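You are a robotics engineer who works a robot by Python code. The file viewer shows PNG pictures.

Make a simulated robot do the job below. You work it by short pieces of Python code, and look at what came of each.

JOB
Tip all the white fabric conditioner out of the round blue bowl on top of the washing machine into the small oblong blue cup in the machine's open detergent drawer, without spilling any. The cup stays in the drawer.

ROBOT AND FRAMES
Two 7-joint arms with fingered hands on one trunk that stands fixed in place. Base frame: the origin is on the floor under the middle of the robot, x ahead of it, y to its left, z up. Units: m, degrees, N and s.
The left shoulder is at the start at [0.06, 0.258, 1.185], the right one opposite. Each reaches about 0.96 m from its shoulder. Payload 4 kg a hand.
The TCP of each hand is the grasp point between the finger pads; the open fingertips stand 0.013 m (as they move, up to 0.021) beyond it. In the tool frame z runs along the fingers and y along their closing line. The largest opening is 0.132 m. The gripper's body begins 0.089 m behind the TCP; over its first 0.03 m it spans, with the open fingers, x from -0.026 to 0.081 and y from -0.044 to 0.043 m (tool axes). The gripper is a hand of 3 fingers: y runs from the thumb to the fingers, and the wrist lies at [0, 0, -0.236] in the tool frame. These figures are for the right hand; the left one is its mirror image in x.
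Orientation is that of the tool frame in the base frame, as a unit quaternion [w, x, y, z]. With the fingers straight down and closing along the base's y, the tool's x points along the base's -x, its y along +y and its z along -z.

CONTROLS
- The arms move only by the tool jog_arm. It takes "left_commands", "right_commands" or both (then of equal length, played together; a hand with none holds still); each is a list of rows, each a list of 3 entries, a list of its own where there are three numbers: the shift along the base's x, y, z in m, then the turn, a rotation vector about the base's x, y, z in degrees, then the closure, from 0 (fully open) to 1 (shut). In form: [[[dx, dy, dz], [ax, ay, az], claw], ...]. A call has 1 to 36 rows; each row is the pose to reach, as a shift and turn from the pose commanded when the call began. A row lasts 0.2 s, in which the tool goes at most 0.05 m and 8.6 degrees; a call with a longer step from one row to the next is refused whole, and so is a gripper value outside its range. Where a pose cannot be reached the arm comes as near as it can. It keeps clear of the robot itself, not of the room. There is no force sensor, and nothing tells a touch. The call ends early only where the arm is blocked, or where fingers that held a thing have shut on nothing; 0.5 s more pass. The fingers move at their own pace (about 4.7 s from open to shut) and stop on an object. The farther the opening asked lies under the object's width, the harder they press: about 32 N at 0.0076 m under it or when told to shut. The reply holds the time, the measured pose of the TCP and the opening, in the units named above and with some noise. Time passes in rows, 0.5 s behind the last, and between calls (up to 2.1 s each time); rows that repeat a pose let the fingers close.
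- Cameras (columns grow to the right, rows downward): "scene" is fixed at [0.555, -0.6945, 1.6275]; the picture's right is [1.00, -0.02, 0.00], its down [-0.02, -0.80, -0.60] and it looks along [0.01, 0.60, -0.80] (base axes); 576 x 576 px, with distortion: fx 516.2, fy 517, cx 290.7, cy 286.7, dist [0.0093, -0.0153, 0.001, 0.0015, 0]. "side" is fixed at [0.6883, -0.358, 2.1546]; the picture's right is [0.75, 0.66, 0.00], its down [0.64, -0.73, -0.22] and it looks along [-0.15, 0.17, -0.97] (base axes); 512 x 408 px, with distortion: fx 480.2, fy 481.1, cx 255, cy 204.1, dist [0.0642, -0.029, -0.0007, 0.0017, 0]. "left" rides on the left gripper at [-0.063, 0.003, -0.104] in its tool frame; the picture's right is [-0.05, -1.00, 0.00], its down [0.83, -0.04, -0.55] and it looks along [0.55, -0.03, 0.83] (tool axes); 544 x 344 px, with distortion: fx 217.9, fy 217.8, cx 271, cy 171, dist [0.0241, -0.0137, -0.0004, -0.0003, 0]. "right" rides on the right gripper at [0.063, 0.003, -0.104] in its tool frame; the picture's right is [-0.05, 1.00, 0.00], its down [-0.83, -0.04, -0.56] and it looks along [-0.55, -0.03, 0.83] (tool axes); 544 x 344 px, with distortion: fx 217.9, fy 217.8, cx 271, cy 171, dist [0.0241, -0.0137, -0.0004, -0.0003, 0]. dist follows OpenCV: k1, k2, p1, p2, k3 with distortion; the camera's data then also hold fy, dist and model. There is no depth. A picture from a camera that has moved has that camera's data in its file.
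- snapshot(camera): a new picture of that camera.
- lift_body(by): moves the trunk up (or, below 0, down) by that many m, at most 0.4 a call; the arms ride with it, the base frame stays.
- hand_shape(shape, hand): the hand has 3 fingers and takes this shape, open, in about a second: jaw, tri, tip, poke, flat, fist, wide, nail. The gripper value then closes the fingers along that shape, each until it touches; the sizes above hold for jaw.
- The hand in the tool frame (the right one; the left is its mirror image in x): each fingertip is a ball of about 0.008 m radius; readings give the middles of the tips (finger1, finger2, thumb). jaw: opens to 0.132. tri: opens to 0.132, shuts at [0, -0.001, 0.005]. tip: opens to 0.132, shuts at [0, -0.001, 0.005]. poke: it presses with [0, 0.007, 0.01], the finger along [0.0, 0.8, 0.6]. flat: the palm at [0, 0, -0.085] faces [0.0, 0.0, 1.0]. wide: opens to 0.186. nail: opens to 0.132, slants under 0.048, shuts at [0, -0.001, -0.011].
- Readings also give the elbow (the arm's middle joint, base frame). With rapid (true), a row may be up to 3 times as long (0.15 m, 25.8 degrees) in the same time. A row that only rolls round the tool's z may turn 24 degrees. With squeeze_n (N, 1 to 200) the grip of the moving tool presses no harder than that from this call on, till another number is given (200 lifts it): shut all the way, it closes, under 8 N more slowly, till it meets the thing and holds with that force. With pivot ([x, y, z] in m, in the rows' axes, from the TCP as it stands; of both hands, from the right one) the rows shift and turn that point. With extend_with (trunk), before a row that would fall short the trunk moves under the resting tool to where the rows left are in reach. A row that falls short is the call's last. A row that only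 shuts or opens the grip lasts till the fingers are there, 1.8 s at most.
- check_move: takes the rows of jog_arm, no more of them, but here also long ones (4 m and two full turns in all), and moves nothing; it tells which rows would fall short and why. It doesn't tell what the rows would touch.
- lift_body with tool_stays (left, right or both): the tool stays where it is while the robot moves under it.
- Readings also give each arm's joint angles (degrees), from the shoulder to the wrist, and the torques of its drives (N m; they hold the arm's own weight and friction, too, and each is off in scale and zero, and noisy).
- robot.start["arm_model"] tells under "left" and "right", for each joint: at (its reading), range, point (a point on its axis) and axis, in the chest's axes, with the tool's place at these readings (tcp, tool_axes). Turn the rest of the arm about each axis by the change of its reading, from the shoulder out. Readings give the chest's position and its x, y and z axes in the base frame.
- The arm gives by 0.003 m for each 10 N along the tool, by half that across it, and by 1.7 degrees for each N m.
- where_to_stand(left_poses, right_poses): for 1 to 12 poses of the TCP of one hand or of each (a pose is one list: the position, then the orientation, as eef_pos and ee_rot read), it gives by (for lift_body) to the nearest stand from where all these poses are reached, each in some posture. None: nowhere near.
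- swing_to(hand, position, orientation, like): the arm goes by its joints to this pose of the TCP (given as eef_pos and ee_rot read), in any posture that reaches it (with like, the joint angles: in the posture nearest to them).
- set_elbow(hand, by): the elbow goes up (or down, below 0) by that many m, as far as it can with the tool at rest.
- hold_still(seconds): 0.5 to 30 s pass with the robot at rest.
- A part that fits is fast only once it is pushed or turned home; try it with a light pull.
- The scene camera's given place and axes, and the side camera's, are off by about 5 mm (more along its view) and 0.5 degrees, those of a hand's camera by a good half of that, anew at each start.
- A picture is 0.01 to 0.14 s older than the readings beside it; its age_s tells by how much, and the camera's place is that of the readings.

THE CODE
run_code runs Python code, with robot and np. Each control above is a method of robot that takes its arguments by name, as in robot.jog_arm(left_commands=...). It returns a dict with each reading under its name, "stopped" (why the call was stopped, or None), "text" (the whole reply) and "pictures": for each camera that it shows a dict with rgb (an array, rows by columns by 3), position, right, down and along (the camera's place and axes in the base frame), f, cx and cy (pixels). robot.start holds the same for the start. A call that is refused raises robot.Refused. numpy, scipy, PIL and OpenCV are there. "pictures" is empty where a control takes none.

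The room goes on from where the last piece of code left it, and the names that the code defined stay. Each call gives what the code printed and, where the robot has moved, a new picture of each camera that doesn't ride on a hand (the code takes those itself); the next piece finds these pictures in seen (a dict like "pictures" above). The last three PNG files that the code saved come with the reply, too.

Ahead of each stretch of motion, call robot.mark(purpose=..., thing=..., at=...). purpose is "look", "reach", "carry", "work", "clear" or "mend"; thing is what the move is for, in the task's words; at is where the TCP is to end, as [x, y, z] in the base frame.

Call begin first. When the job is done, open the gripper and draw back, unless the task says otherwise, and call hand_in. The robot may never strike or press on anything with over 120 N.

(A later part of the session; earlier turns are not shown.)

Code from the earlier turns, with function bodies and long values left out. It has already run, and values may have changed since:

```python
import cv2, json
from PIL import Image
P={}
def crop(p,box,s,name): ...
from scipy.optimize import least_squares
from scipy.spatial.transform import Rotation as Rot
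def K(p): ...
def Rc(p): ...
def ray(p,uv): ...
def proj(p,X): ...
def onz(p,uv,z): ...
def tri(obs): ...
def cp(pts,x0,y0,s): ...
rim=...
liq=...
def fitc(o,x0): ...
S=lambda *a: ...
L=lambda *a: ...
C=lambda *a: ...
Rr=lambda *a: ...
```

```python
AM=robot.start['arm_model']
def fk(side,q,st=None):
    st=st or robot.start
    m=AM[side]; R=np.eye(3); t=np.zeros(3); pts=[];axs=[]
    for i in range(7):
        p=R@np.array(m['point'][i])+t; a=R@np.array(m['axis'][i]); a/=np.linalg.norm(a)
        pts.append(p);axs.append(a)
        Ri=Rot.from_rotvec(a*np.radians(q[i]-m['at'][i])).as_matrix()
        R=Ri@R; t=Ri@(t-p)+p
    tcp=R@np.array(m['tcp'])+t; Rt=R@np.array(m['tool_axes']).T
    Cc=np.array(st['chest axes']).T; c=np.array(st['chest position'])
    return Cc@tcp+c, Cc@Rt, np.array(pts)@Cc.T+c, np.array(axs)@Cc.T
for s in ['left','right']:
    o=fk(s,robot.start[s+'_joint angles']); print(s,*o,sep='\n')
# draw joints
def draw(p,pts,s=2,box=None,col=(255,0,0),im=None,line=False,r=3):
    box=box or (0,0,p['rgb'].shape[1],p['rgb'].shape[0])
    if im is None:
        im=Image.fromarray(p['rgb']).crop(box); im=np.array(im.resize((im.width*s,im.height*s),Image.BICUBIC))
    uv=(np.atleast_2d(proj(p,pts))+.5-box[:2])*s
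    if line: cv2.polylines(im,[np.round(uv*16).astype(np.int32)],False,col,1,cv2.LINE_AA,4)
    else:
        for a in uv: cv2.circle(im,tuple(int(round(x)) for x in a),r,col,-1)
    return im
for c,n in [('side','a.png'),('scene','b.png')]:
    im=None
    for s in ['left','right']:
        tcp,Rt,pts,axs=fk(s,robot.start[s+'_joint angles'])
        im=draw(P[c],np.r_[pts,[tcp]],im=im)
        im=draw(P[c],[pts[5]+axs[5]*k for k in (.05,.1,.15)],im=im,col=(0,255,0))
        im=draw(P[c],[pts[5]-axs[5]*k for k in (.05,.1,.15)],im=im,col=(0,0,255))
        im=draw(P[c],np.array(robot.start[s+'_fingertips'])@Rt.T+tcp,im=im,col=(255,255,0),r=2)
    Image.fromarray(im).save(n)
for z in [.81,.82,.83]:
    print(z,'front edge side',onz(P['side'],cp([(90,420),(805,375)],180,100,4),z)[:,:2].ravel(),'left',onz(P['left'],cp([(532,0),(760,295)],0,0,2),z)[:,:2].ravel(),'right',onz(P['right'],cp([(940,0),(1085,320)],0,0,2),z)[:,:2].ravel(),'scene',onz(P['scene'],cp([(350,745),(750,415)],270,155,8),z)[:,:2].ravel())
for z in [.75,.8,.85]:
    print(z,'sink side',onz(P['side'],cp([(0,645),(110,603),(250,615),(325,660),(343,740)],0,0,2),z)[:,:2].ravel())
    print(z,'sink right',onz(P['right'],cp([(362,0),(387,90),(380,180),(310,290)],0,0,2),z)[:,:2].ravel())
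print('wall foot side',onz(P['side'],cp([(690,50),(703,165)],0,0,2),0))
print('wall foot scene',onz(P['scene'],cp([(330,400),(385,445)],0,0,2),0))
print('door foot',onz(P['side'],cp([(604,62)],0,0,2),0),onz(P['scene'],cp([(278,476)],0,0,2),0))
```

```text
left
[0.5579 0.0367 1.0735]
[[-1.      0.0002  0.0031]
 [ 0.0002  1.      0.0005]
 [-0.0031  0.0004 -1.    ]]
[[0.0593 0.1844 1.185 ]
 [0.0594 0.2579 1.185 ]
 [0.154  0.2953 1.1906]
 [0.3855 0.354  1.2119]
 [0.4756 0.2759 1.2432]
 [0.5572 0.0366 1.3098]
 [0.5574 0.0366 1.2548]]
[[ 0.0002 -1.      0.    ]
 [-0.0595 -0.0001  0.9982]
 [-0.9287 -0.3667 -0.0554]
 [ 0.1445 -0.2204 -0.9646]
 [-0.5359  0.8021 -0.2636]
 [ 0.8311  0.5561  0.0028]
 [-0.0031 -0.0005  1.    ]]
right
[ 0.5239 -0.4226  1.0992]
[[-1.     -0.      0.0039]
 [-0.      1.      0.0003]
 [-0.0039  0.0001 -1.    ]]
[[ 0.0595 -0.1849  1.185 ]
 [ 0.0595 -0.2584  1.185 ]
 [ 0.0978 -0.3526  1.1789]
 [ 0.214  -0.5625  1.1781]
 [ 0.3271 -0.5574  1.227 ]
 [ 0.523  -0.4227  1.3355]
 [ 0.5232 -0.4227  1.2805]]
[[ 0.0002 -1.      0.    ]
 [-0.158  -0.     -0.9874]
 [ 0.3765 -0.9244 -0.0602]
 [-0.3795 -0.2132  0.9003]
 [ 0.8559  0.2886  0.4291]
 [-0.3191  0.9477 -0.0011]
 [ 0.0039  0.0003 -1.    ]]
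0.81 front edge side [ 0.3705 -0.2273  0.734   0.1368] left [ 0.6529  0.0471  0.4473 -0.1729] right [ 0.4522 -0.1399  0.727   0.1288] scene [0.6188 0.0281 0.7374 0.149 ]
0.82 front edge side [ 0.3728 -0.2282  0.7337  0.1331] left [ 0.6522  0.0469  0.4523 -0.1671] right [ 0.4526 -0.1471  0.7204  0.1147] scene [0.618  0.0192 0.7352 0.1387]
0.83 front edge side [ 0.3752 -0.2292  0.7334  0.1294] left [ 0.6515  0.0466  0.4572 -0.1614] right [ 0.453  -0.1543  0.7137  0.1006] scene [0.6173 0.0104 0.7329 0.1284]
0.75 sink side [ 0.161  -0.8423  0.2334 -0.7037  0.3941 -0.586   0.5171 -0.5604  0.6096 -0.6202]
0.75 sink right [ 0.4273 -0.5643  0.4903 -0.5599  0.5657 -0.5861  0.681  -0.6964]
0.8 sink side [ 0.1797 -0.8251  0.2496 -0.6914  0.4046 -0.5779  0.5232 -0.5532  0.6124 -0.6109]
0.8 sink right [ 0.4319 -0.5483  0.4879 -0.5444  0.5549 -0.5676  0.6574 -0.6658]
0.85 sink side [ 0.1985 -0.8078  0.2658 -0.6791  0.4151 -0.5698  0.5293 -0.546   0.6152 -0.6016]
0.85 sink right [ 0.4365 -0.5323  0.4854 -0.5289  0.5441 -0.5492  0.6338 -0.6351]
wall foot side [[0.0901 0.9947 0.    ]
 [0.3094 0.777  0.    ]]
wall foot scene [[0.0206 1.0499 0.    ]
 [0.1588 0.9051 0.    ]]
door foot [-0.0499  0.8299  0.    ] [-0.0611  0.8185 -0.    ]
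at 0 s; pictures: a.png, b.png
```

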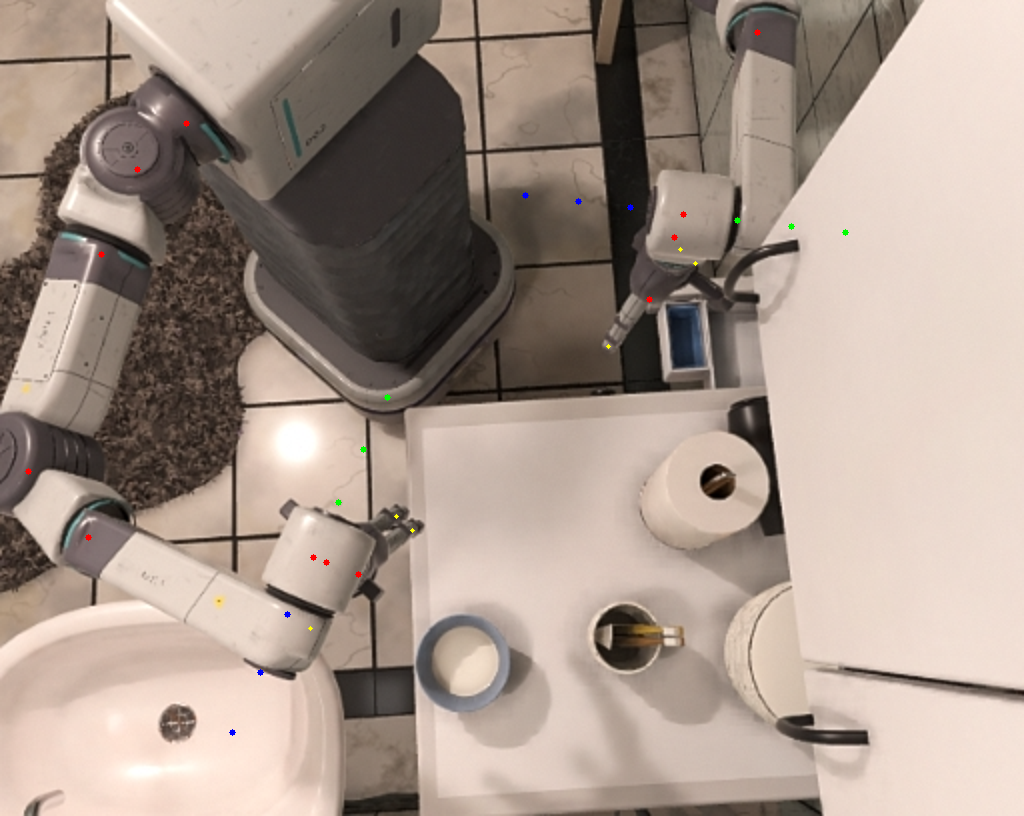

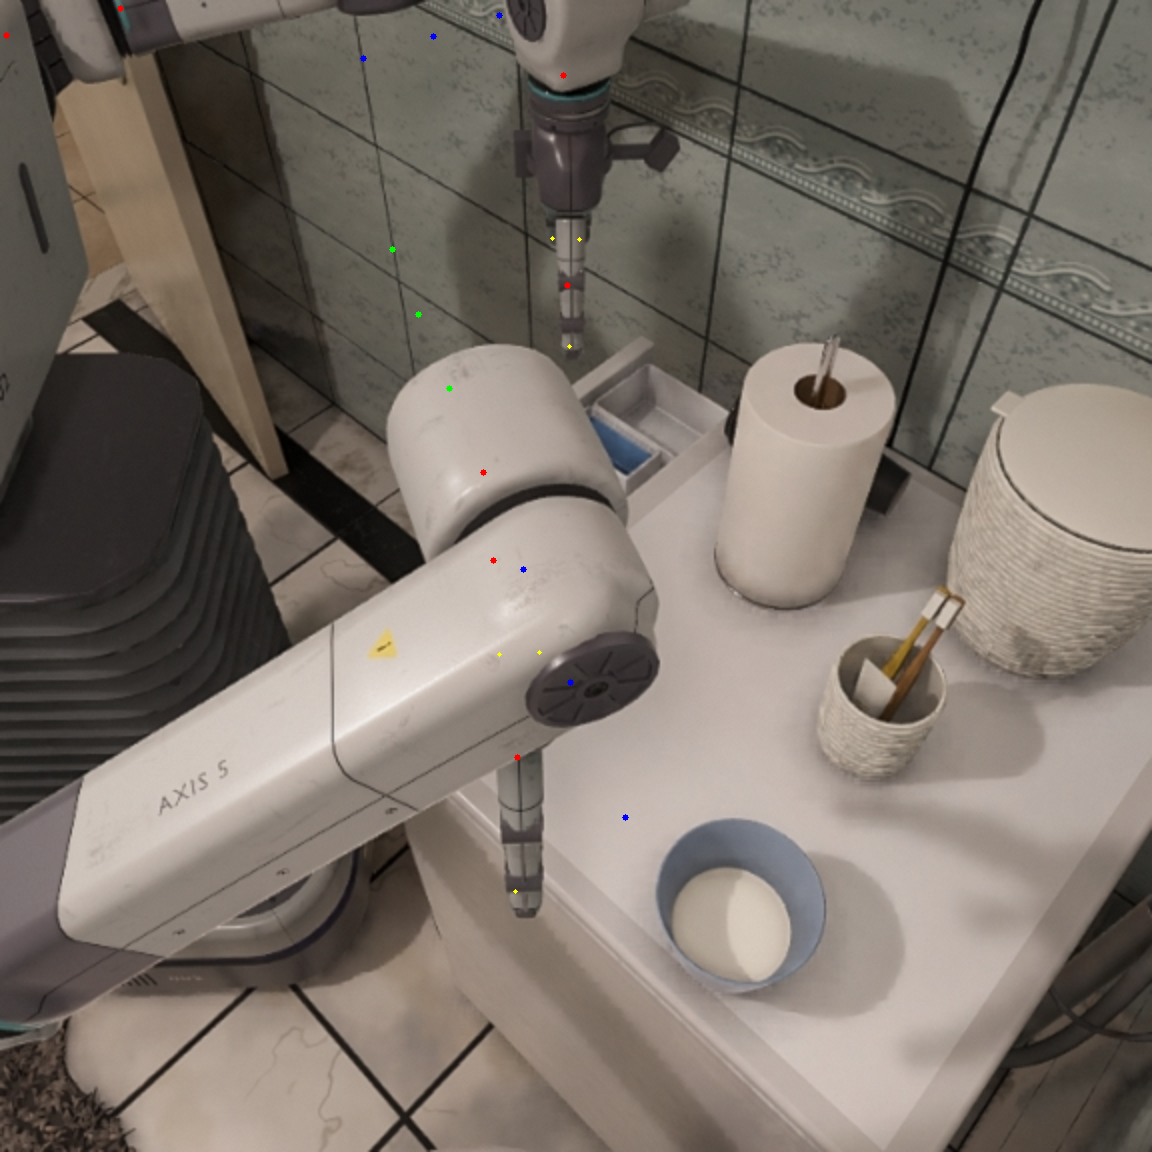

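```python
U=np.array([-1,1,0])/2**.5; V=np.array([1,1,0])/2**.5; Z=np.array([0,0,1.])
def Rtool(az,pitch,roll=0):
    a,p=np.radians([az,pitch]); h=np.array([np.cos(a),np.sin(a),0])
    z=h*np.cos(p)-Z*np.sin(p); x=h*np.sin(p)+Z*np.cos(p)
    return np.c_[x,np.cross(z,x),z]@Rot.from_euler('z',roll,degrees=True).as_matrix()
def quat(R):
    q=Rot.from_matrix(R).as_quat(); return [q[3],q[0],q[1],q[2]]
def Rq(q): return Rot.from_quat([q[1],q[2],q[3],q[0]]).as_matrix()
def ik(side,q,p,R,st=None,n=30):
    q=np.array(q,float); rg=np.array(AM[side]['range'])
    for _ in range(n):
        t,Rt,pts,axs=fk(side,q,st)
        e=np.r_[p-t,0.3*Rot.from_matrix(R@Rt.T).as_rotvec()]
        if np.linalg.norm(e)<1e-4:break
        J=np.r_[np.cross(axs,t-pts).T,0.3*axs.T]
        dq=J.T@np.linalg.solve(J@J.T+1e-4*np.eye(6),e)
        q=np.clip(q+np.degrees(dq)*min(1,.2/np.abs(dq).max()),rg[:,0],rg[:,1])
    return q,np.linalg.norm(e)
def rows_from(p0,R0,poses,claw):
    cl=np.broadcast_to(claw,len(poses))
    return [[list(map(float,p-p0)),list(map(float,np.degrees(Rot.from_matrix(R@R0.T).as_rotvec()))),float(c)] for (p,R),c in zip(poses,cl)]
p0=np.array(robot.start['right_eef_pos']);R0=Rq(robot.start['right_ee_rot'])
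B=np.array([.674,-.432,.865])
def show(side,q,tag):
    t,Rt,pts,axs=fk(side,q); sg=-1 if side=='right' else 1
    print(tag,np.round(q).astype(int),'elb',pts[3].round(2),'wr',pts[5].round(2),'cap',(pts[5]+sg*.11*axs[5]).round(2))
for az,pit,sg in [(5,20,1),(5,20,-1),(25,20,1),(25,20,-1)]:
    print('---',az,pit,sg)
    q=np.array(robot.start['right_joint angles'])
    Rg=Rtool(az,pit); pre=B-Rg[:,2]*.11+Z*.01
    for i,s in enumerate(np.linspace(0,1,31)[1:]):
        q,e=ik('right',q,p0+(pre-p0)*s,Rtool(az*s,90+(pit-90)*s,sg*180*(1-s)))
        if i%10==9: show('right',q,f'app {s:.1f} {e:.3f}')
    q,e=ik('right',q,B,Rg); show('right',q,f'grasp {e:.3f}')
    lip=np.array([.597,.119,.91]); off=V*.06+Z*.027
    for i,s in enumerate(np.linspace(0,1,21)[1:]):
        q,e=ik('right',q,B+(lip-off-B)*s,Rtool(az+(45-az)*s,pit))
        if i%10==9: show('right',q,f'carry {s:.1f} {e:.3f}')
    for th in range(0,101,5):
        Rt_=Rot.from_rotvec(U*np.radians(th)).as_matrix()
        l=lip.copy(); l[2]=np.interp(th,[0,50],[.91,.81])
        q,e=ik('right',q,l-Rt_@off,Rt_@Rtool(45,pit))
        if th%20==0: show('right',q,f'pour {th} {e:.3f}')
```

```text
--- 5 20 1
app 0.3 0.000 [ 78  84 -57 106 -96  80  49] elb [ 0.12 -0.59  1.18] wr [ 0.45 -0.43  1.25] cap [ 0.49 -0.54  1.27]
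app 0.7 0.000 [  69   98  -67  117 -109   39   -3] elb [ 0.05 -0.6   1.2 ] wr [ 0.39 -0.45  1.14] cap [ 0.43 -0.54  1.17]
app 1.0 0.005 [ 134  104 -142  120 -164   18  -27] elb [ 0.02 -0.59  1.13] wr [ 0.35 -0.46  0.99] cap [ 0.39 -0.51  1.09]
grasp 0.143 [  90   77 -106  106 -164   25   10] elb [ 0.16 -0.58  1.16] wr [ 0.44 -0.42  0.96] cap [ 0.5  -0.44  1.05]
carry 0.5 0.000 [  32   60  -42  116 -163   26  -46] elb [ 0.16 -0.54  1.02] wr [ 0.41 -0.27  0.95] cap [ 0.47 -0.33  1.03]
carry 1.0 0.000 [  45   34  -59  111 -160   34  -60] elb [ 0.25 -0.43  0.95] wr [ 0.4  -0.08  0.96] cap [ 0.48 -0.13  1.02]
pour 0 0.000 [  45   34  -59  111 -160   34  -60] elb [ 0.25 -0.43  0.95] wr [ 0.4  -0.08  0.96] cap [ 0.48 -0.13  1.02]
pour 20 0.000 [  56   31  -64  107 -143   54  -66] elb [ 0.29 -0.41  0.99] wr [ 0.42 -0.06  1.02] cap [ 0.51 -0.11  1.05]
pour 40 0.000 [  64   22  -66   95 -131   72  -71] elb [ 0.33 -0.36  1.01] wr [ 0.47 -0.01  1.05] cap [ 0.56 -0.06  1.07]
pour 60 0.000 [  72    9  -67   75 -123   89  -77] elb [ 0.37 -0.28  1.04] wr [0.53 0.05 1.08] cap [ 0.62 -0.01  1.09]
pour 80 0.000 [  81   -8  -68   44 -119  103  -87] elb [ 0.38 -0.18  1.09] wr [0.6  0.12 1.1 ] cap [0.68 0.05 1.1 ]
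pour 100 0.144 [  90  -23   -3    2 -164  110 -106] elb [ 0.37 -0.12  1.17] wr [0.69 0.08 1.12] cap [ 0.73 -0.02  1.09]
--- 5 20 -1
app 0.3 0.000 [ 76  84 -56 106 -96  80 169] elb [ 0.12 -0.59  1.18] wr [ 0.45 -0.43  1.25] cap [ 0.49 -0.54  1.27]
app 0.7 0.328 [ 100   97  -96  117 -110   42  172] elb [ 0.05 -0.6   1.18] wr [ 0.39 -0.45  1.14] cap [ 0.42 -0.54  1.17]
app 1.0 0.377 [ 170  147 -146  110 -115   56  172] elb [-0.   -0.46  0.92] wr [ 0.35 -0.52  1.03] cap [ 0.33 -0.62  0.98]
grasp 0.395 [ 170  147 -147   94 -115   55  172] elb [-0.   -0.46  0.92] wr [ 0.35 -0.58  0.94] cap [ 0.31 -0.67  0.89]
carry 0.5 0.488 [ 170  147 -147  116 -123   78  172] elb [-0.   -0.46  0.92] wr [ 0.35 -0.48  1.04] cap [ 0.34 -0.59  1.01]
carry 1.0 0.635 [ 170  147 -147  130 -124  107  172] elb [-0.   -0.46  0.92] wr [ 0.32 -0.42  1.1 ] cap [ 0.33 -0.53  1.08]
pour 0 0.635 [ 170  147 -147  130 -125  107  172] elb [-0.   -0.46  0.92] wr [ 0.32 -0.42  1.1 ] cap [ 0.33 -0.52  1.08]
pour 20 0.692 [ 170  147 -147  135 -149  115  172] elb [-0.   -0.46  0.92] wr [ 0.32 -0.39  1.1 ] cap [ 0.31 -0.5   1.12]
pour 40 0.705 [ 170  147 -147  140 -164  115  172] elb [-0.   -0.46  0.92] wr [ 0.32 -0.38  1.1 ] cap [ 0.29 -0.47  1.15]
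pour 60 0.679 [ 170  147 -147  141 -164  115  172] elb [-0.   -0.46  0.92] wr [ 0.31 -0.37  1.1 ] cap [ 0.29 -0.47  1.15]
pour 80 0.523 [ 129  -23 -147   64   -9   57  172] elb [ 0.34 -0.11  1.32] wr [0.53 0.17 1.16] cap [0.6  0.09 1.14]
pour 100 0.617 [ 164  -23 -147   77   29   70  172] elb [ 0.21 -0.11  1.45] wr [0.47 0.17 1.38] cap [0.52 0.08 1.34]
--- 25 20 1
app 0.3 0.000 [ 77  85 -57 103 -93  78  39] elb [ 0.12 -0.59  1.18] wr [ 0.45 -0.45  1.25] cap [ 0.49 -0.56  1.26]
app 0.7 0.000 [ 68  99 -72 108 -79  31 -44] elb [ 0.04 -0.6   1.21] wr [ 0.4  -0.51  1.14] cap [ 0.41 -0.62  1.12]
app 1.0 0.155 [ 150  117 -147  102  -38   22 -172] elb [-0.01 -0.57  1.06] wr [ 0.37 -0.6   1.08] cap [ 0.36 -0.63  0.98]
grasp 0.368 [ 164  120 -147  101  -44   16 -172] elb [ 0.02 -0.56  1.03] wr [ 0.38 -0.61  1.14] cap [ 0.39 -0.64  1.04]
carry 0.5 0.000 [ 109   57 -144  105  -69  -27 -111] elb [ 0.26 -0.53  1.2 ] wr [ 0.43 -0.31  0.95] cap [ 0.48 -0.4   0.92]
carry 1.0 0.000 [ 104   24 -139  109  -34  -43 -134] elb [ 0.38 -0.38  1.19] wr [ 0.4  -0.08  0.96] cap [ 0.44 -0.16  0.89]
pour 0 0.000 [ 104   24 -139  109  -34  -43 -134] elb [ 0.38 -0.38  1.19] wr [ 0.4  -0.08  0.96] cap [ 0.44 -0.16  0.89]
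pour 20 0.000 [ 118   16 -145  112   -5  -31 -142] elb [ 0.38 -0.33  1.27] wr [ 0.42 -0.06  1.02] cap [ 0.43 -0.14  0.95]
pour 40 0.008 [ 129    2 -147  110   44  -17 -171] elb [ 0.37 -0.25  1.33] wr [ 0.47 -0.01  1.05] cap [ 0.41 -0.09  1.  ]
pour 60 0.146 [ 135  -16 -147   85  -10   31 -103] elb [ 0.34 -0.15  1.35] wr [0.48 0.11 1.12] cap [0.55 0.03 1.1 ]
pour 80 0.000 [ 114  -17 -147   48  -32   73  -94] elb [ 0.37 -0.14  1.24] wr [0.6  0.12 1.1 ] cap [0.67 0.04 1.1 ]
pour 100 0.184 [ 100  -21 -147   13  -13  104 -104] elb [ 0.37 -0.12  1.17] wr [0.68 0.09 1.15] cap [ 0.73 -0.    1.12]
--- 25 20 -1
app 0.3 0.000 [ 76  85 -56 103 -93  78 159] elb [ 0.12 -0.59  1.18] wr [ 0.45 -0.45  1.25] cap [ 0.49 -0.56  1.26]
app 0.7 0.000 [ 15 113 -36 111 -43  12 172] elb [ 0.07 -0.58  1.31] wr [ 0.4  -0.51  1.14] cap [ 0.38 -0.6   1.09]
app 1.0 0.000 [ 121  100 -145  111   33   11  127] elb [ 0.03 -0.6   1.14] wr [ 0.38 -0.57  0.99] cap [ 0.32 -0.5   0.93]
grasp 0.000 [ 116   71 -147  102   97   21   82] elb [ 0.19 -0.57  1.2 ] wr [ 0.47 -0.53  0.95] cap [ 0.43 -0.42  0.96]
carry 0.5 0.000 [ 119   50 -145  121  145   34   43] elb [ 0.28 -0.51  1.24] wr [ 0.43 -0.31  0.95] cap [ 0.41 -0.23  1.03]
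carry 1.0 0.024 [ 118   11 -136  117  164   51   43] elb [ 0.39 -0.3   1.27] wr [ 0.4  -0.08  0.96] cap [ 0.36 -0.01  1.04]
pour 0 0.023 [ 119    9 -138  117  164   52   46] elb [ 0.39 -0.29  1.28] wr [ 0.4  -0.08  0.96] cap [ 0.36 -0.01  1.04]
pour 20 0.096 [ 144  -23 -147  116  164   37   88] elb [ 0.29 -0.11  1.38] wr [ 0.41 -0.03  1.03] cap [0.32 0.04 1.04]
pour 40 0.057 [ 145  -23 -147  106  164    6   98] elb [ 0.29 -0.11  1.39] wr [0.46 0.01 1.07] cap [0.38 0.07 1.07]
pour 60 0.000 [ 135  -20 -146   90  148  -29  107] elb [ 0.33 -0.13  1.35] wr [0.53 0.05 1.08] cap [0.43 0.1  1.08]
pour 80 0.000 [ 121  -23 -140   61  147  -68  101] elb [ 0.35 -0.11  1.28] wr [0.6  0.12 1.1 ] cap [0.51 0.18 1.1 ]
pour 100 0.105 [  90  -23  -95   16   89 -111   95] elb [ 0.36 -0.1   1.14] wr [0.7  0.06 1.08] cap [0.63 0.15 1.08]
at 0 s; pictures: none, as the robot has not moved
```

```python
def hdir(az): a=np.radians(az); return np.array([np.cos(a),np.sin(a),0])
def pourpose(lip,phi,azh,pit,th,d=.027):
    f=hdir(phi); l=np.cross(Z,f); Rt_=Rot.from_rotvec(l*np.radians(th)).as_matrix()
    return np.array(lip)-Rt_@(f*.06+Z*d),Rt_@Rtool(azh,pit)
def seq(az,pit,azh,phi):
    Rg=Rtool(az,pit); pre=B-Rg[:,2]*.11+Z*.01
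    ps=[(p0+(pre-p0)*s,Rtool(az*s,90+(pit-90)*s,180*(1-s))) for s in np.linspace(0,1,9)[1:]]
    ps+=[(B,Rg),(B+Z*.04,Rg)]
    for th in [0,20,40,50,60,70,80,90,100,110]:
        ps.append(pourpose([.6,.12,np.interp(th,[0,50],[.93,.82])],phi,azh,pit,th))
    return ps
for a in [(10,15,45,45),(10,20,45,75),(10,30,45,75),(10,20,45,90),(10,20,45,135),(10,30,45,135),(0,25,35,75),(25,20,45,75)]:
    r=robot.check_move(right_commands=rows_from(p0,R0,seq(*a),0))
    print(a,r['text'][:700]); 
print(r.keys())
ps=seq(10,15,45,45)[8:]
print(robot.where_to_stand(right_poses=[list(map(float,np.r_[p,quat(R)])) for p,R in ps])['text'])
```

```text
(10, 15, 45, 45) right hand would fall short: row 12, 13, 14, 15, 16, 17, 18, 19, 20 (row 12: joint 5 at its end (1 is at the shoulder); short by 0.023 m and 24.0 degrees; no clear posture reaches the last pose from here; with extend_with the robot looks for a place from which the rows are in reach)
right fingertips at the last pose, as now bent (base frame): [[0.652, 0.07, 0.876], [0.638, 0.057, 0.89], [0.54, 0.169, 0.884]]
(10, 20, 45, 75) right hand would fall short: row 8, 9, 10, 11, 12, 13, 14, 15, 20 (row 8: joint 3 at its end (1 is at the shoulder); short by 0.002 m and 22.0 degrees; no clear posture reaches the last pose from here; it does with the tool turned by [13.0, -1.0, 7.0] degrees about the base axes; with extend_with the robot looks for a place from which the rows are in reach)
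right fingertips at the last pose, as now bent (base frame): [[0.668, 0.117, 0.911], [0.659, 0.1, 0.926], [0.532, 0.118, 0.849]]
(10, 30, 45, 75) right hand would fall short: row 9, 10, 11, 19, 20 (row 9: joint 3, 7 at its end (1 is at the shoulder); short by 0.086 m and 0.0 degrees; no clear posture reaches the last pose from here; it does with the tool turned by [26.0, -2.0, 14.0] degrees about the base axes; with extend_with the robot looks for a place from which the rows are in reach)
right fingertips at the last pose, as now bent (base frame): [[0.668, 0.115, 0.911], [0.658, 0.101, 0.928], [0.532, 0.118, 0.849]]
(10, 20, 45, 90) right hand would fall short: row 8, 9, 10, 11, 12, 13, 14, 15, 16, 17 (row 8: joint 3 at its end (1 is at the shoulder); short by 0.002 m and 22.0 degrees; another posture of the arm reaches the last pose; with extend_with the robot looks for a place from which the rows are in reach)
right fingertips at the last pose, as now bent (base frame): [[0.657, 0.141, 0.927], [0.651, 0.122, 0.94], [0.548, 0.096, 0.835]]
(10, 20, 45, 135) right hand would fall short: row 8, 9, 10, 11, 12, 13, 14, 15, 16, 17, 18, 19, 20 (row 8: joint 3 at its end (1 is at the shoulder); short by 0.002 m and 22.0 degrees; another posture of the arm reaches the last pose; with extend_with the robot looks for a place from which the rows are in reach)
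right fingertips at the last pose, as now bent (base frame): [[0.584, 0.148, 0.953], [0.593, 0.127, 0.961], [0.623, 0.102, 0.817]]
(10, 30, 45, 135) right hand would fall short: row 9, 10, 11 (row 9: joint 3, 7 at its end (1 is at the shoulder); short by 0.086 m and 0.0 degrees; another posture of the arm reaches the last pose; with extend_with the robot looks for a place from which the rows are in reach)
right fingertips at the last pose, as now bent (base frame): [[0.586, 0.148, 0.954], [0.591, 0.126, 0.961], [0.623, 0.101, 0.817]]
(0, 25, 35, 75) right hand would fall short: row 9, 11, 19, 20 (row 9: joint 3, 5 at its end (1 is at the shoulder); short by 0.087 m and 0.0 degrees; no clear posture reaches the last pose from here; it does with the tool turned by [12.0, 0.0, 9.0] degrees about the base axes; with extend_with the robot looks for a place from which the rows are in reach)
right fingertips at the last pose, as now bent (base frame): [[0.663, 0.121, 0.922], [0.652, 0.106, 0.937], [0.539, 0.113, 0.84]]
(25, 20, 45, 75) right hand would fall short: row 20 (row 20: joint 2 at its end (1 is at the shoulder); short by 0.011 m and 10.0 degrees; no clear posture reaches the last pose from here; it does with the tool turned by [13.0, -1.0, 7.0] degrees about the base axes; with extend_with the robot looks for a place from which the rows are in reach)
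right fingertips at the last pose, as now bent (base frame): [[0.668, 0.117, 0.911], [0.659, 0.1, 0.926], [0.532, 0.118, 0.849]]
dict_keys(['stopped', 'text', 'right hand would fall short', 'right fingertips at the last pose, as now bent (base frame)', 'pictures'])
by: None
at 0 s; pictures: scene, side
```

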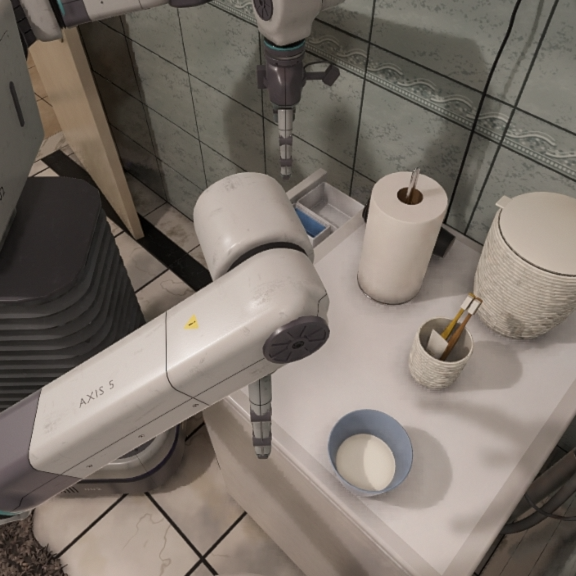

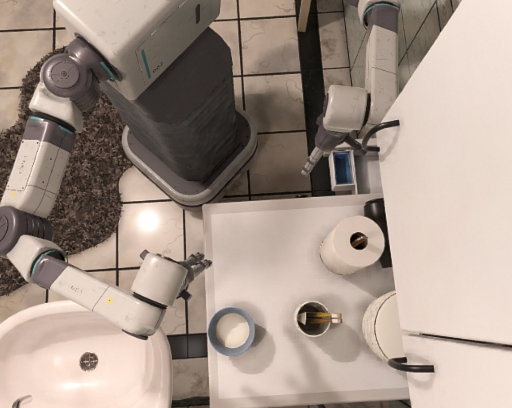

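```python
def swivel(side,q,st=None):
    t,Rt,pts,axs=fk(side,q,st); s=pts[1]; w=pts[5]; n=(w-s)/np.linalg.norm(w-s)
    e=pts[3]-s; e-=n*(e@n); d=-Z+n*n[2]; d/=np.linalg.norm(d); o=np.cross(d,n)*(1 if side=='right' else -1)
    return np.degrees(np.arctan2(e@o,e@d))
def iks(side,q0,p,R,sw,st=None):
    def f(q):
        t,Rt,pts,axs=fk(side,q,st)
        return np.r_[p-t,0.3*Rot.from_matrix(R@Rt.T).as_rotvec(),.002*(swivel(side,q,st)-sw)]
    s=least_squares(f,q0,method='lm',xtol=1e-5,ftol=1e-5,max_nfev=200); return s.x,np.linalg.norm(s.fun)
def tab(tag,p,R,sws=(20,40,60,80),st=None):
    out=tag
    for sw in sws:
        q,e=iks('right',[50,50,-70,100,-95,30,-60],p,R,sw,st); q=(q+180)%360-180
        if q[5]<0: q[5]*=-1;q[4]+=180;q[6]+=180; q=(q+180)%360-180
        out+=f' | {sw}:'+' '.join(f'{int(x):4d}' for x in q)+('!' if e>1e-3 else '')
    print(out)
for az in [0,20,40]:
    for pit in [20,35,45]:
        Rg=Rtool(az,pit)
        tab(f'pre   {az:3d} {pit}',B-Rg[:,2]*.1,Rg); tab(f'grasp {az:3d} {pit}',B,Rg)
for azh,phi,pit in [(45,75,20),(45,90,35),(45,135,35),(30,120,35)]:
    for th in [0,50,75,100]:
        tab(f'{azh} {phi:3d} {pit} {th:3d}',*pourpose([.6,.12,np.interp(th,[0,50],[.93,.82])],phi,azh,pit,th))
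```

```text
pre     0 20 | 20:  -4   12   29  114 -132   43 -119 | 40: -10   29   23  115 -134   34 -100 | 60: -16   47   20  116 -143   27  -75 | 80: 157  114 -161  119 -161   25  -40
grasp   0 20 | 20:   9   17   20   96 -135   36 -119 | 40:   6   33   10   97 -137   29  -98 | 60:   7   49   -1   98 -146   24  -72 | 80:  16   65  -19  101 -164   23  -37
pre     0 35 | 20:   7   18   28  116 -143   69 -106 | 40:   0   36   22  115 -137   60  -91 | 60:  -4   53   17  115 -133   50  -76 | 80: 169  108 -165  114 -132   41  -59
grasp   0 35 | 20:  15   19   19   98 -147   58 -108 | 40:  13   36    8   97 -141   51  -93 | 60:  16   52   -4   96 -136   43  -77 | 80:  28   67  -27   96 -135   35  -60
pre     0 45 | 20:  16   22   25  112 -147   84 -102 | 40:  12   39   17  111 -137   75  -88 | 60:   9   57    9  110 -128   64  -76 | 80:-168  104  176  109 -121   52  -65
grasp   0 45 | 20:  22   21   17   96 -151   71 -104 | 40:  20   37    5   94 -141   64  -91 | 60:  24   53  -10   93 -132   55  -79 | 80:  40   67  -37   92 -124   45  -67
pre    20 20 | 20:   3   17   35   98 -105   60 -149 | 40:  -5   32   25   97  -91   45 -146 | 60: -13   48   17   98  -74   29 -150 | 80: -27   64   17  118 -111   12  -97
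grasp  20 20 | 20:  13   20   22   84 -106   50 -151 | 40:   9   35    8   83  -91   36 -148 | 60:   9   51   -7   84  -70   21 -152 | 80:  14   66  -32   95    1    2  150
pre    20 35 | 20:  12   23   33  101 -122   76 -132 | 40:   3   39   25  100 -110   62 -125 | 60:  -4   55   18   99  -98   47 -120 | 80: 164  108 -164   99  -83   31 -120
grasp  20 35 | 20:  19   22   22   87 -125   65 -135 | 40:  16   38    9   85 -113   53 -127 | 60:  16   53   -6   85 -100   40 -122 | 80:  27   68  -31   85  -83   25 -121
pre    20 45 | 20:  20   26   29   99 -130   87 -126 | 40:  13   42   20   98 -117   74 -117 | 60:   8   59   11   97 -104   60 -111 | 80:-176  103 -178   97  -90   45 -109
grasp  20 45 | 20:  25   24   20   86 -134   75 -129 | 40:  22   39    6   84 -121   64 -120 | 60:  25   54  -10   83 -107   52 -114 | 80:  39   68  -38   83  -93   38 -110
pre    40 20 | 20:  16   28   32   75  -93   79 -167 | 40:   9   40   19   75  -74   66 -169 | 60:   2   54    6   77  -53   53 -175 | 80: 178  111  173   80  -27   43  171
grasp  40 20 | 20:  23   26   20   67  -94   69 -169 | 40:  20   39    3   67  -74   57 -171 | 60:  20   52  -16   69  -50   45 -177 | 80:  29   65  -41   74  -21   35  167
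pre    40 35 | 20:  23   30   30   80 -109   87 -154 | 40:  15   44   18   79  -92   74 -152 | 60:  10   59    6   80  -74   60 -153 | 80:   8   74   -9   82  -52   47 -161
grasp  40 35 | 20:  28   27   20   71 -112   77 -157 | 40:  25   40    4   70  -94   65 -154 | 60:  27   54  -15   71  -74   52 -155 | 80:  39   67  -45   73  -50   40 -163
pre    40 45 | 20:  29   32   26   81 -119   94 -148 | 40:  23   46   13   80 -102   81 -144 | 60:  21   61    0   80  -85   68 -143 | 80:  28   76  -23   81  -65   54 -146
grasp  40 45 | 20:  32   27   18   72 -123   83 -151 | 40:  30   41    2   71 -105   72 -146 | 60:  33   54  -18   71  -87   59 -145 | 80:  48   66  -50   72  -66   47 -148
45  75 20   0 | 20:  19   13  -26  106 -142   42 -109 | 40:  32   26  -40  107 -145   36  -88 | 60:  49   35  -58  108 -152   31  -63 | 80:  70   38  -80  110 -164   30  -34
45  75 20  50 | 20:  36    0  -35   98 -177   91 -112 | 40:  48    8  -48   95 -162   88  -98 | 60:  63   15  -64   93 -149   83  -84 | 80:  79   17  -83   91 -136   74  -73
45  75 20  75 | 20:  46  -14  -37   82  164  109 -122 | 40:  57   -7  -50   78 -175  109 -109 | 60:  70   -2  -65   74 -155  104  -97 | 80:  83    0  -81   71 -135   96  -87
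45  75 20 100 | 20:  58  -32  -33   50  143  113 -131 | 40:  65  -27  -44   46  162  115 -124 | 60:  73  -25  -58   41 -177  113 -116 | 80:  82  -24  -74   36 -155  109 -110
45  90 35   0 | 20:  28    8  -25  104 -148   64 -103 | 40:  40   21  -40  103 -142   57  -88 | 60:  56   30  -58  102 -137   48  -73 | 80:  75   34  -80  102 -135   40  -57
45  90 35  50 | 20:  38   -5  -38   94  169   95 -115 | 40:  50    3  -51   91 -175   95 -101 | 60:  64    8  -66   88 -159   92  -88 | 80:  80   10  -83   85 -143   85  -76
45  90 35  75 | 20:  44  -17  -43   80  147  106 -126 | 40:  55  -10  -55   77  166  109 -115 | 60:  67   -7  -68   73 -173  109 -103 | 80:  80   -6  -83   69 -153  104  -91
45  90 35 100 | 20:  53  -31  -68   39  153  108 -111 | 40:  61  -26  -84   44  175  112 -104 | 60:  70  -24  -97   48 -163  114  -96 | 80:  76  -25  -80   44 -175  112 -112
45 135 35   0 | 20:  34    5  -26   94 -148   62 -105 | 40:  45   17  -41   93 -140   54  -91 | 60:  59   25  -59   92 -134   46  -77 | 80:  77   29  -80   91 -130   37  -63
45 135 35  50 | 20:  26    5  -38   99  163   48 -112 | 40:  39   14  -53   99  166   54  -95 | 60:  54   19  -70   98  170   58  -78 | 80:  71   19  -88   97  176   62  -62
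45 135 35  75 | 20:  25    4  -46  101  137   47 -113 | 40:  39   12  -61  100  142   58  -99 | 60:  54   15  -77   99  149   67  -86 | 80:  70   14  -93   98  158   74  -73
45 135 35 100 | 20:  24    4  -55   98  111   47 -111 | 40:  38   10  -68   97  119   59 -104 | 60:  53   12  -83   96  129   71  -96 | 80:  67    9  -98   95  140   81  -87
30 120 35   0 | 20:  31    4  -29  103 -167   65  -84 | 40:  43   16  -43  101 -160   62  -68 | 60:  59   24  -60  100 -155   58  -52 | 80:  77   27  -80  100 -150   53  -35
30 120 35  50 | 20:  28    1  -45  100  145   64  -95 | 40:  41    9  -59   98  154   72  -82 | 60:  56   13  -74   96  164   77  -68 | 80:  72   12  -90   94  175   80  -54
30 120 35  75 | 20:  28    0  -53   96  125   66 -102 | 40:  42    5  -66   95  135   77  -93 | 60:  56    7  -80   93  147   85  -83 | 80:  70    5  -94   91  160   91  -71
30 120 35 100 | 20:  28   -3  -60   90  105   66 -109 | 40:  41    1  -72   89  117   78 -104 | 60:  54    2  -86   87  130   88  -97 | 80:  67    0  -99   85  144   96  -88
at 0 s; pictures: none, as the robot has not moved
```

```python
q0=np.array(robot.start['right_joint angles'])
for az,pit,back in [(15,25,.13),(20,25,.13)]:
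    Rg=Rtool(az,pit); pre=B-Rg[:,2]*back+Z*.02
    q1,e=iks('right',[0,45,20,100,80,-45,50],pre,Rg,50); print('pre',pre,q1,e)
    for s in np.linspace(0,1,11):
        q=q0+(q1-q0)*s; t,Rt,pts,axs=fk('right',q)
        print(f'{s:.1f}',t.round(3),'z',Rt[:,2].round(2),'elb',pts[3].round(2),'wr',pts[5].round(2),'cap',(pts[5]-.11*axs[5]).round(2))
q,e=iks('right',q1,B,Rg,50); show('right',q,'grasp')
for th in [0,25,50,75,100,115]:
    q,e=iks('right',q,*pourpose([.605,.127,np.interp(th,[0,50,80],[.93,.855,.825])],135,60,25,th,.032),50); show('right',q,f'pour {th}')
# finger joints in the tool frame
def on_toolx(p,uv,x,pos,R):
    d=R.T@ray(p,uv); o=R.T@(p['position']-pos); return o+d*(x-o[0])/d[0]
for n,uv,x in [('thumb tip',(285,318),0),('DIP',(243,330),.009),('PIP',(222,413),.01),('f1 tip',(822,255),.012),('DIP',(865,254),.021),('PIP',(920,336),.022),('f2 tip',(797,327),-.012)]:
    print(n,on_toolx(P['right'],cp(uv,0,0,2),x,p0,R0))
def circ(c,r,R=np.eye(3),n=64):
    a=np.linspace(0,2*np.pi,n); return np.array(c)+np.c_[r*np.cos(a),r*np.sin(a),0*a]@R.T
for c,box,s,n in [('right',(220,115,320,215),10,'a.png'),('scene',(315,395,435,515),8,'b.png')]:
    im=None
    for z,r in [(.8913,.0609),(.837,.047),(.818,.035)]:
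        im=draw(P[c],circ([.6748,-.4322,z],r),s,box,im=im,line=True)
    Image.fromarray(im).save(n)
```

```text
pre [ 0.5602 -0.4625  0.9399] [-16.0443  40.913   24.6437 128.1719  56.1297 -43.9948  82.552 ] 1.2600885998654065e-11
0.0 [ 0.524 -0.423  1.099] z [ 0.  0. -1.] elb [ 0.21 -0.56  1.18] wr [ 0.52 -0.42  1.34] cap [ 0.56 -0.53  1.34]
0.1 [ 0.541 -0.311  1.099] z [ 0.1   0.38 -0.92] elb [ 0.22 -0.56  1.15] wr [ 0.52 -0.4   1.32] cap [ 0.57 -0.49  1.29]
0.2 [ 0.539 -0.218  1.137] z [ 0.12  0.73 -0.68] elb [ 0.22 -0.55  1.12] wr [ 0.51 -0.39  1.3 ] cap [ 0.57 -0.46  1.24]
0.3 [ 0.536 -0.169  1.203] z [ 0.14  0.94 -0.3 ] elb [ 0.22 -0.54  1.08] wr [ 0.5  -0.39  1.27] cap [ 0.56 -0.43  1.19]
0.4 [ 0.547 -0.173  1.27 ] z [0.22 0.97 0.09] elb [ 0.2  -0.54  1.05] wr [ 0.5  -0.4   1.25] cap [ 0.55 -0.4   1.15]
0.5 [ 0.576 -0.224  1.311] z [0.38 0.83 0.4 ] elb [ 0.18 -0.53  1.02] wr [ 0.49 -0.42  1.22] cap [ 0.52 -0.39  1.12]
0.6 [ 0.614 -0.3    1.304] z [0.6  0.6  0.52] elb [ 0.15 -0.52  0.99] wr [ 0.47 -0.44  1.18] cap [ 0.49 -0.38  1.09]
0.7 [ 0.645 -0.378  1.247] z [0.82 0.36 0.44] elb [ 0.12 -0.51  0.97] wr [ 0.45 -0.46  1.14] cap [ 0.45 -0.38  1.07]
0.8 [ 0.652 -0.437  1.151] z [0.96 0.2  0.2 ] elb [ 0.08 -0.51  0.95] wr [ 0.43 -0.49  1.1 ] cap [ 0.41 -0.38  1.06]
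0.9 [ 0.624 -0.465  1.04 ] z [ 0.98  0.16 -0.12] elb [ 0.03 -0.5   0.95] wr [ 0.39 -0.5   1.07] cap [ 0.37 -0.4   1.05]
1.0 [ 0.56  -0.462  0.94 ] z [ 0.88  0.23 -0.42] elb [-0.02 -0.49  0.95] wr [ 0.35 -0.52  1.04] cap [ 0.33 -0.41  1.05]
pre [ 0.5633 -0.4723  0.9399] [-14.0222  41.9642  27.5367 124.4547  68.1972 -47.0039  71.6153] 9.248141565332536e-13
0.0 [ 0.524 -0.423  1.099] z [ 0.  0. -1.] elb [ 0.21 -0.56  1.18] wr [ 0.52 -0.42  1.34] cap [ 0.56 -0.53  1.34]
0.1 [ 0.542 -0.309  1.106] z [ 0.1   0.4  -0.91] elb [ 0.22 -0.56  1.15] wr [ 0.52 -0.4   1.32] cap [ 0.57 -0.49  1.29]
0.2 [ 0.541 -0.22   1.154] z [ 0.13  0.76 -0.64] elb [ 0.22 -0.55  1.12] wr [ 0.51 -0.4   1.31] cap [ 0.57 -0.46  1.24]
0.3 [ 0.54  -0.179  1.228] z [ 0.15  0.96 -0.24] elb [ 0.22 -0.54  1.09] wr [ 0.5  -0.41  1.28] cap [ 0.56 -0.44  1.2 ]
0.4 [ 0.555 -0.195  1.299] z [0.24 0.96 0.17] elb [ 0.2  -0.54  1.05] wr [ 0.5  -0.42  1.26] cap [ 0.55 -0.42  1.16]
0.5 [ 0.589 -0.258  1.337] z [0.41 0.78 0.47] elb [ 0.18 -0.53  1.02] wr [ 0.49 -0.44  1.23] cap [ 0.52 -0.4   1.13]
0.6 [ 0.63  -0.343  1.321] z [0.64 0.52 0.56] elb [ 0.16 -0.52  1.  ] wr [ 0.48 -0.47  1.19] cap [ 0.49 -0.4   1.11]
0.7 [ 0.661 -0.422  1.252] z [0.85 0.29 0.44] elb [ 0.12 -0.52  0.97] wr [ 0.46 -0.49  1.15] cap [ 0.46 -0.4   1.09]
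0.8 [ 0.664 -0.474  1.147] z [0.97 0.17 0.17] elb [ 0.08 -0.51  0.96] wr [ 0.43 -0.51  1.11] cap [ 0.42 -0.41  1.08]
0.9 [ 0.631 -0.489  1.034] z [ 0.97  0.18 -0.15] elb [ 0.04 -0.5   0.95] wr [ 0.4  -0.53  1.07] cap [ 0.38 -0.42  1.07]
1.0 [ 0.563 -0.472  0.94 ] z [ 0.85  0.31 -0.42] elb [-0.01 -0.5   0.95] wr [ 0.36 -0.55  1.04] cap [ 0.34 -0.44  1.07]
grasp [  8  45  -2 105  59 -35  76] elb [ 0.09 -0.5   0.94] wr [ 0.47 -0.51  0.96] cap [ 0.45 -0.4   0.99]
pour 0 [ 50  26 -61 101  47 -35  91] elb [ 0.28 -0.38  0.96] wr [ 0.54 -0.1   1.  ] cap [ 0.44 -0.05  1.  ]
pour 25 [ 50  25 -67 101  23 -39  91] elb [ 0.28 -0.37  0.95] wr [ 0.51 -0.07  1.  ] cap [ 0.42 -0.03  0.96]
pour 50 [ 50  22 -73 100  -2 -45  89] elb [ 0.28 -0.36  0.95] wr [ 0.47 -0.04  0.99] cap [ 0.41 -0.01  0.91]
pour 75 [ 50  19 -79  96 -23 -52  85] elb [ 0.28 -0.34  0.94] wr [0.43 0.01 0.96] cap [0.39 0.01 0.86]
pour 100 [ 49  15 -84  90 -42 -58  77] elb [ 0.28 -0.31  0.93] wr [0.4  0.04 0.93] cap [0.38 0.03 0.82]
pour 115 [ 48  12 -86  86 -52 -60  72] elb [ 0.28 -0.3   0.93] wr [0.38 0.06 0.9 ] cap [0.38 0.04 0.79]
thumb tip [ 0.     -0.0767  0.0088]
DIP [ 0.009  -0.0729 -0.0127]
PIP [ 0.01   -0.0581 -0.0442]
f1 tip [0.012  0.0768 0.0084]
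DIP [ 0.021   0.0725 -0.0124]
PIP [ 0.022   0.0602 -0.0464]
f2 tip [-0.012   0.0773  0.01  ]
at 0 s; pictures: a.png, b.png
```

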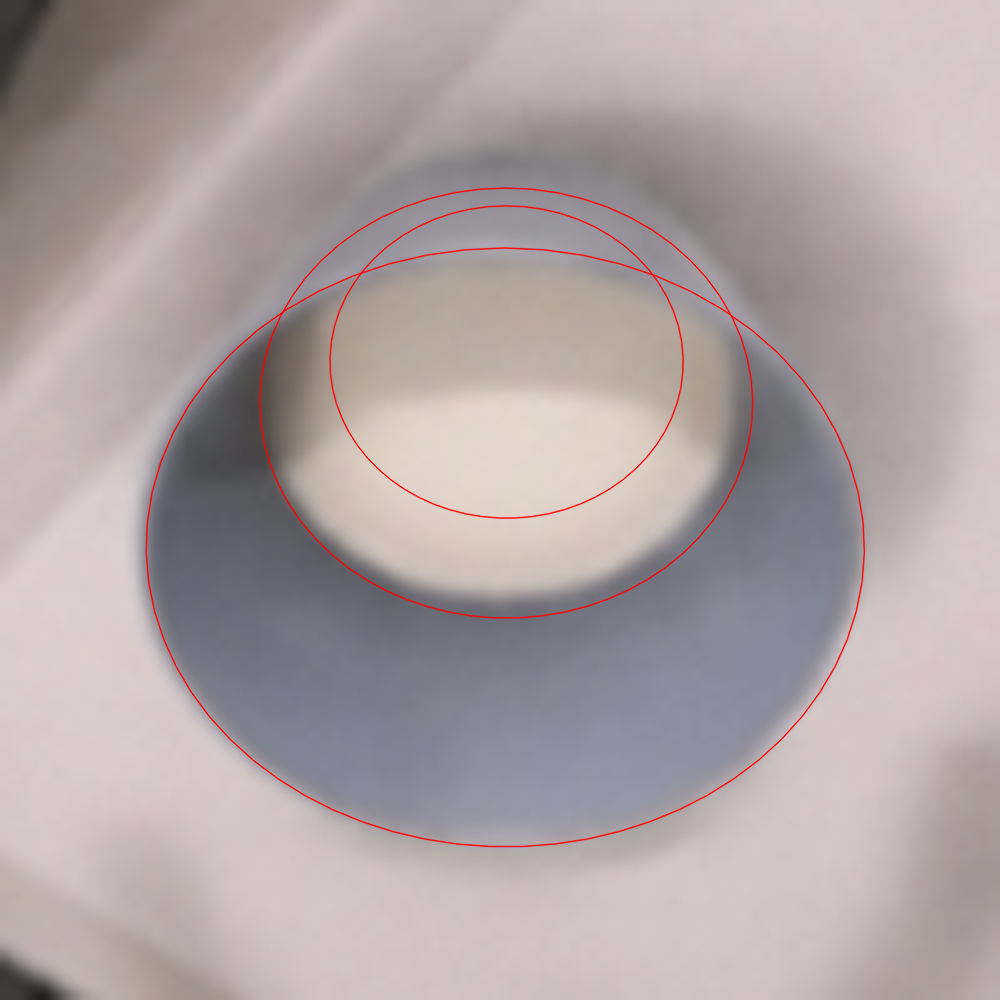

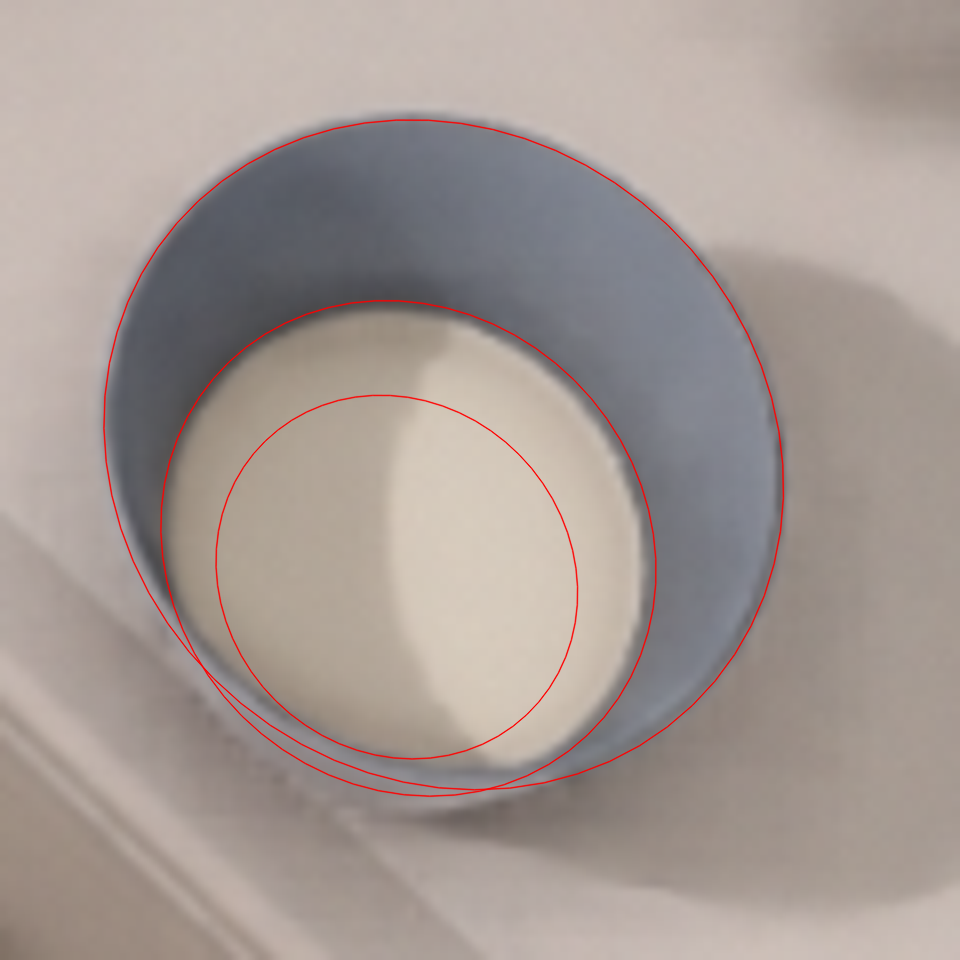

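```python
cmd={s:[np.array(robot.start[s+'_eef_pos']),Rq(robot.start[s+'_ee_rot'])] for s in ['left','right']}
def ease(n): t=np.linspace(0,1,n+1)[1:]; return t*t*(3-2*t)
def steps(side,poses):
    pp=[tuple(cmd[side])]+list(poses)
    return max(np.linalg.norm(a[0]-b[0]) for a,b in zip(pp,pp[1:])),max(np.degrees(Rot.from_matrix(a[1]@b[1].T).magnitude()) for a,b in zip(pp,pp[1:]))
def rep(r,side):
    print('stopped',r['stopped'],'t',r['clock'],'pos',r[side+'_eef_pos'],'err',(np.array(r[side+'_eef_pos'])-cmd[side][0]).round(4),np.degrees(Rot.from_matrix(Rq(r[side+'_ee_rot'])@cmd[side][1].T).as_rotvec()).round(2),'gap',r[side+'_finger_gap'],'\n q',r[side+'_joint angles'],'elbow',r[side+'_elbow'],'chest',r['chest position'],'\n tips',r[side+'_fingertips'],'tq',r[side+'_joint torques'])
def chk(side,poses,claw=0):
    return robot.check_move(**{side+'_commands':rows_from(*cmd[side],poses,claw)})['text']
def go(side,poses,claw,**kw):
    global last
    last=robot.jog_arm(**{side+'_commands':rows_from(*cmd[side],poses,claw)},**kw)
    cmd[side]=[poses[-1][0].copy(),poses[-1][1].copy()]; rep(last,side); return last
CUP=np.array([.604,.129,.785])
RL=Rtool(-45,70); camL=CUP+U*.31; camL[2]=.99
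pL=camL-RL@np.array([-.063,.003,-.104]); a=cmd['left'][0].copy()
ps=[(a+(pL-a)*s,Rtool(180+135*s,90-20*s*s)) for s in ease(25)]
t=chk('left',ps); print(pL,steps('left',ps),t)
if 'row ' not in t.split('\n')[0] or 'no row' in t:
    robot.mark(purpose='clear',thing='left hand, away from above the detergent drawer',at=list(map(float,pL)))
    r=go('left',ps,0)
    P1={c:robot.snapshot(camera=c)['pictures'][c] for c in ['left','side','scene']}
    crop(P1['left'],(0,0,544,344),2,'a.png')
```

```text
[0.4539 0.2833 0.9138] (np.float64(0.018685785027984625), np.float64(8.183893025710866)) every row is in reach
left fingertips at the last pose, as now bent (base frame): [[0.394, 0.238, 0.907], [0.41, 0.222, 0.915], [0.508, 0.336, 0.912]]
at 0 s; pictures: scene, side
```

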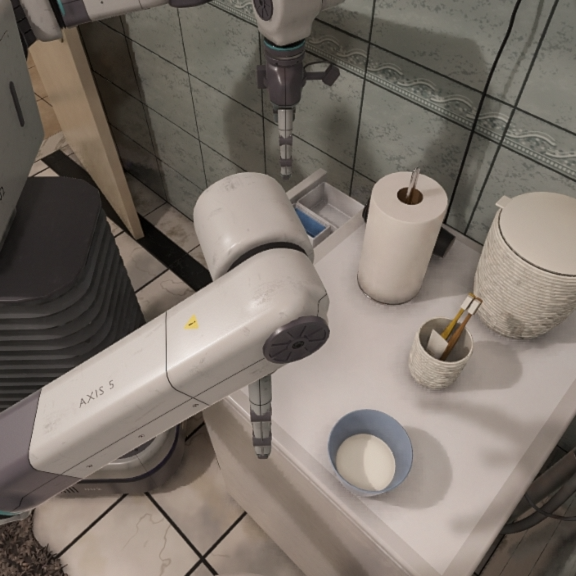

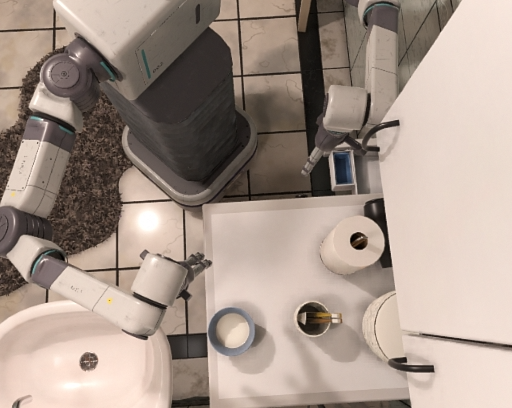

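```python
q=np.array(robot.start['left_joint angles']); vmax=0
for i,(p,R) in enumerate(ps):
    q,e=ik('left',q,p,R); t,Rt,pts,axs=fk('left',q)
    vmax=max(vmax,(np.r_[pts,[pts[5]+.11*axs[5]]]@V).max())
    if i%6==0: show('left',q,str(i))
print('max v',vmax,'wall .76')
if vmax<.66:
    robot.mark(purpose='clear',thing='left hand, away from above the detergent drawer',at=list(map(float,pL)))
    r=go('left',ps,0)
    P1={c:robot.snapshot(camera=c)['pictures'][c] for c in ['left','side','scene']}
    crop(P1['left'],(0,0,544,344),2,'a.png')
```

```text
0 [102  21 -77  77 -91 105 -34] elb [0.39 0.35 1.21] wr [0.56 0.04 1.31] cap [0.65 0.1  1.31]
6 [ 98  30 -77  86 -90 103  -8] elb [0.37 0.4  1.19] wr [0.55 0.09 1.28] cap [0.64 0.15 1.27]
12 [ 90  49 -75 100 -89  96  33] elb [0.3  0.49 1.16] wr [0.51 0.19 1.22] cap [0.6  0.26 1.21]
18 [ 80  72 -74 115 -90  78  66] elb [0.19 0.57 1.15] wr [0.44 0.3  1.17] cap [0.52 0.38 1.15]
24 [ 76  84 -75 122 -93  65  82] elb [0.12 0.59 1.17] wr [0.4  0.34 1.14] cap [0.46 0.43 1.13]
max v 0.6364461410970592 wall .76
stopped None t 6.1 pos [0.4545, 0.2838, 0.9151] err [0.0006 0.0005 0.0013] [ 0.22 -0.3  -0.2 ] gap 0.1318 
 q [78.8, 85.1, -77.2, 122.7, -92.8, 65.0, 81.7] elbow [0.1177, 0.5914, 1.1707] chest [0.0254, -0.0004, 1.192] 
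 tips [[-0.0115, 0.073, 0.0051], [0.0121, 0.0745, 0.0048], [-0.0006, -0.0745, 0.004]] tq [10.47, 3.74, 9.16, 0.69, 1.01, -0.27, 0.01]
at 6 s; pictures: scene, side, a.png
```

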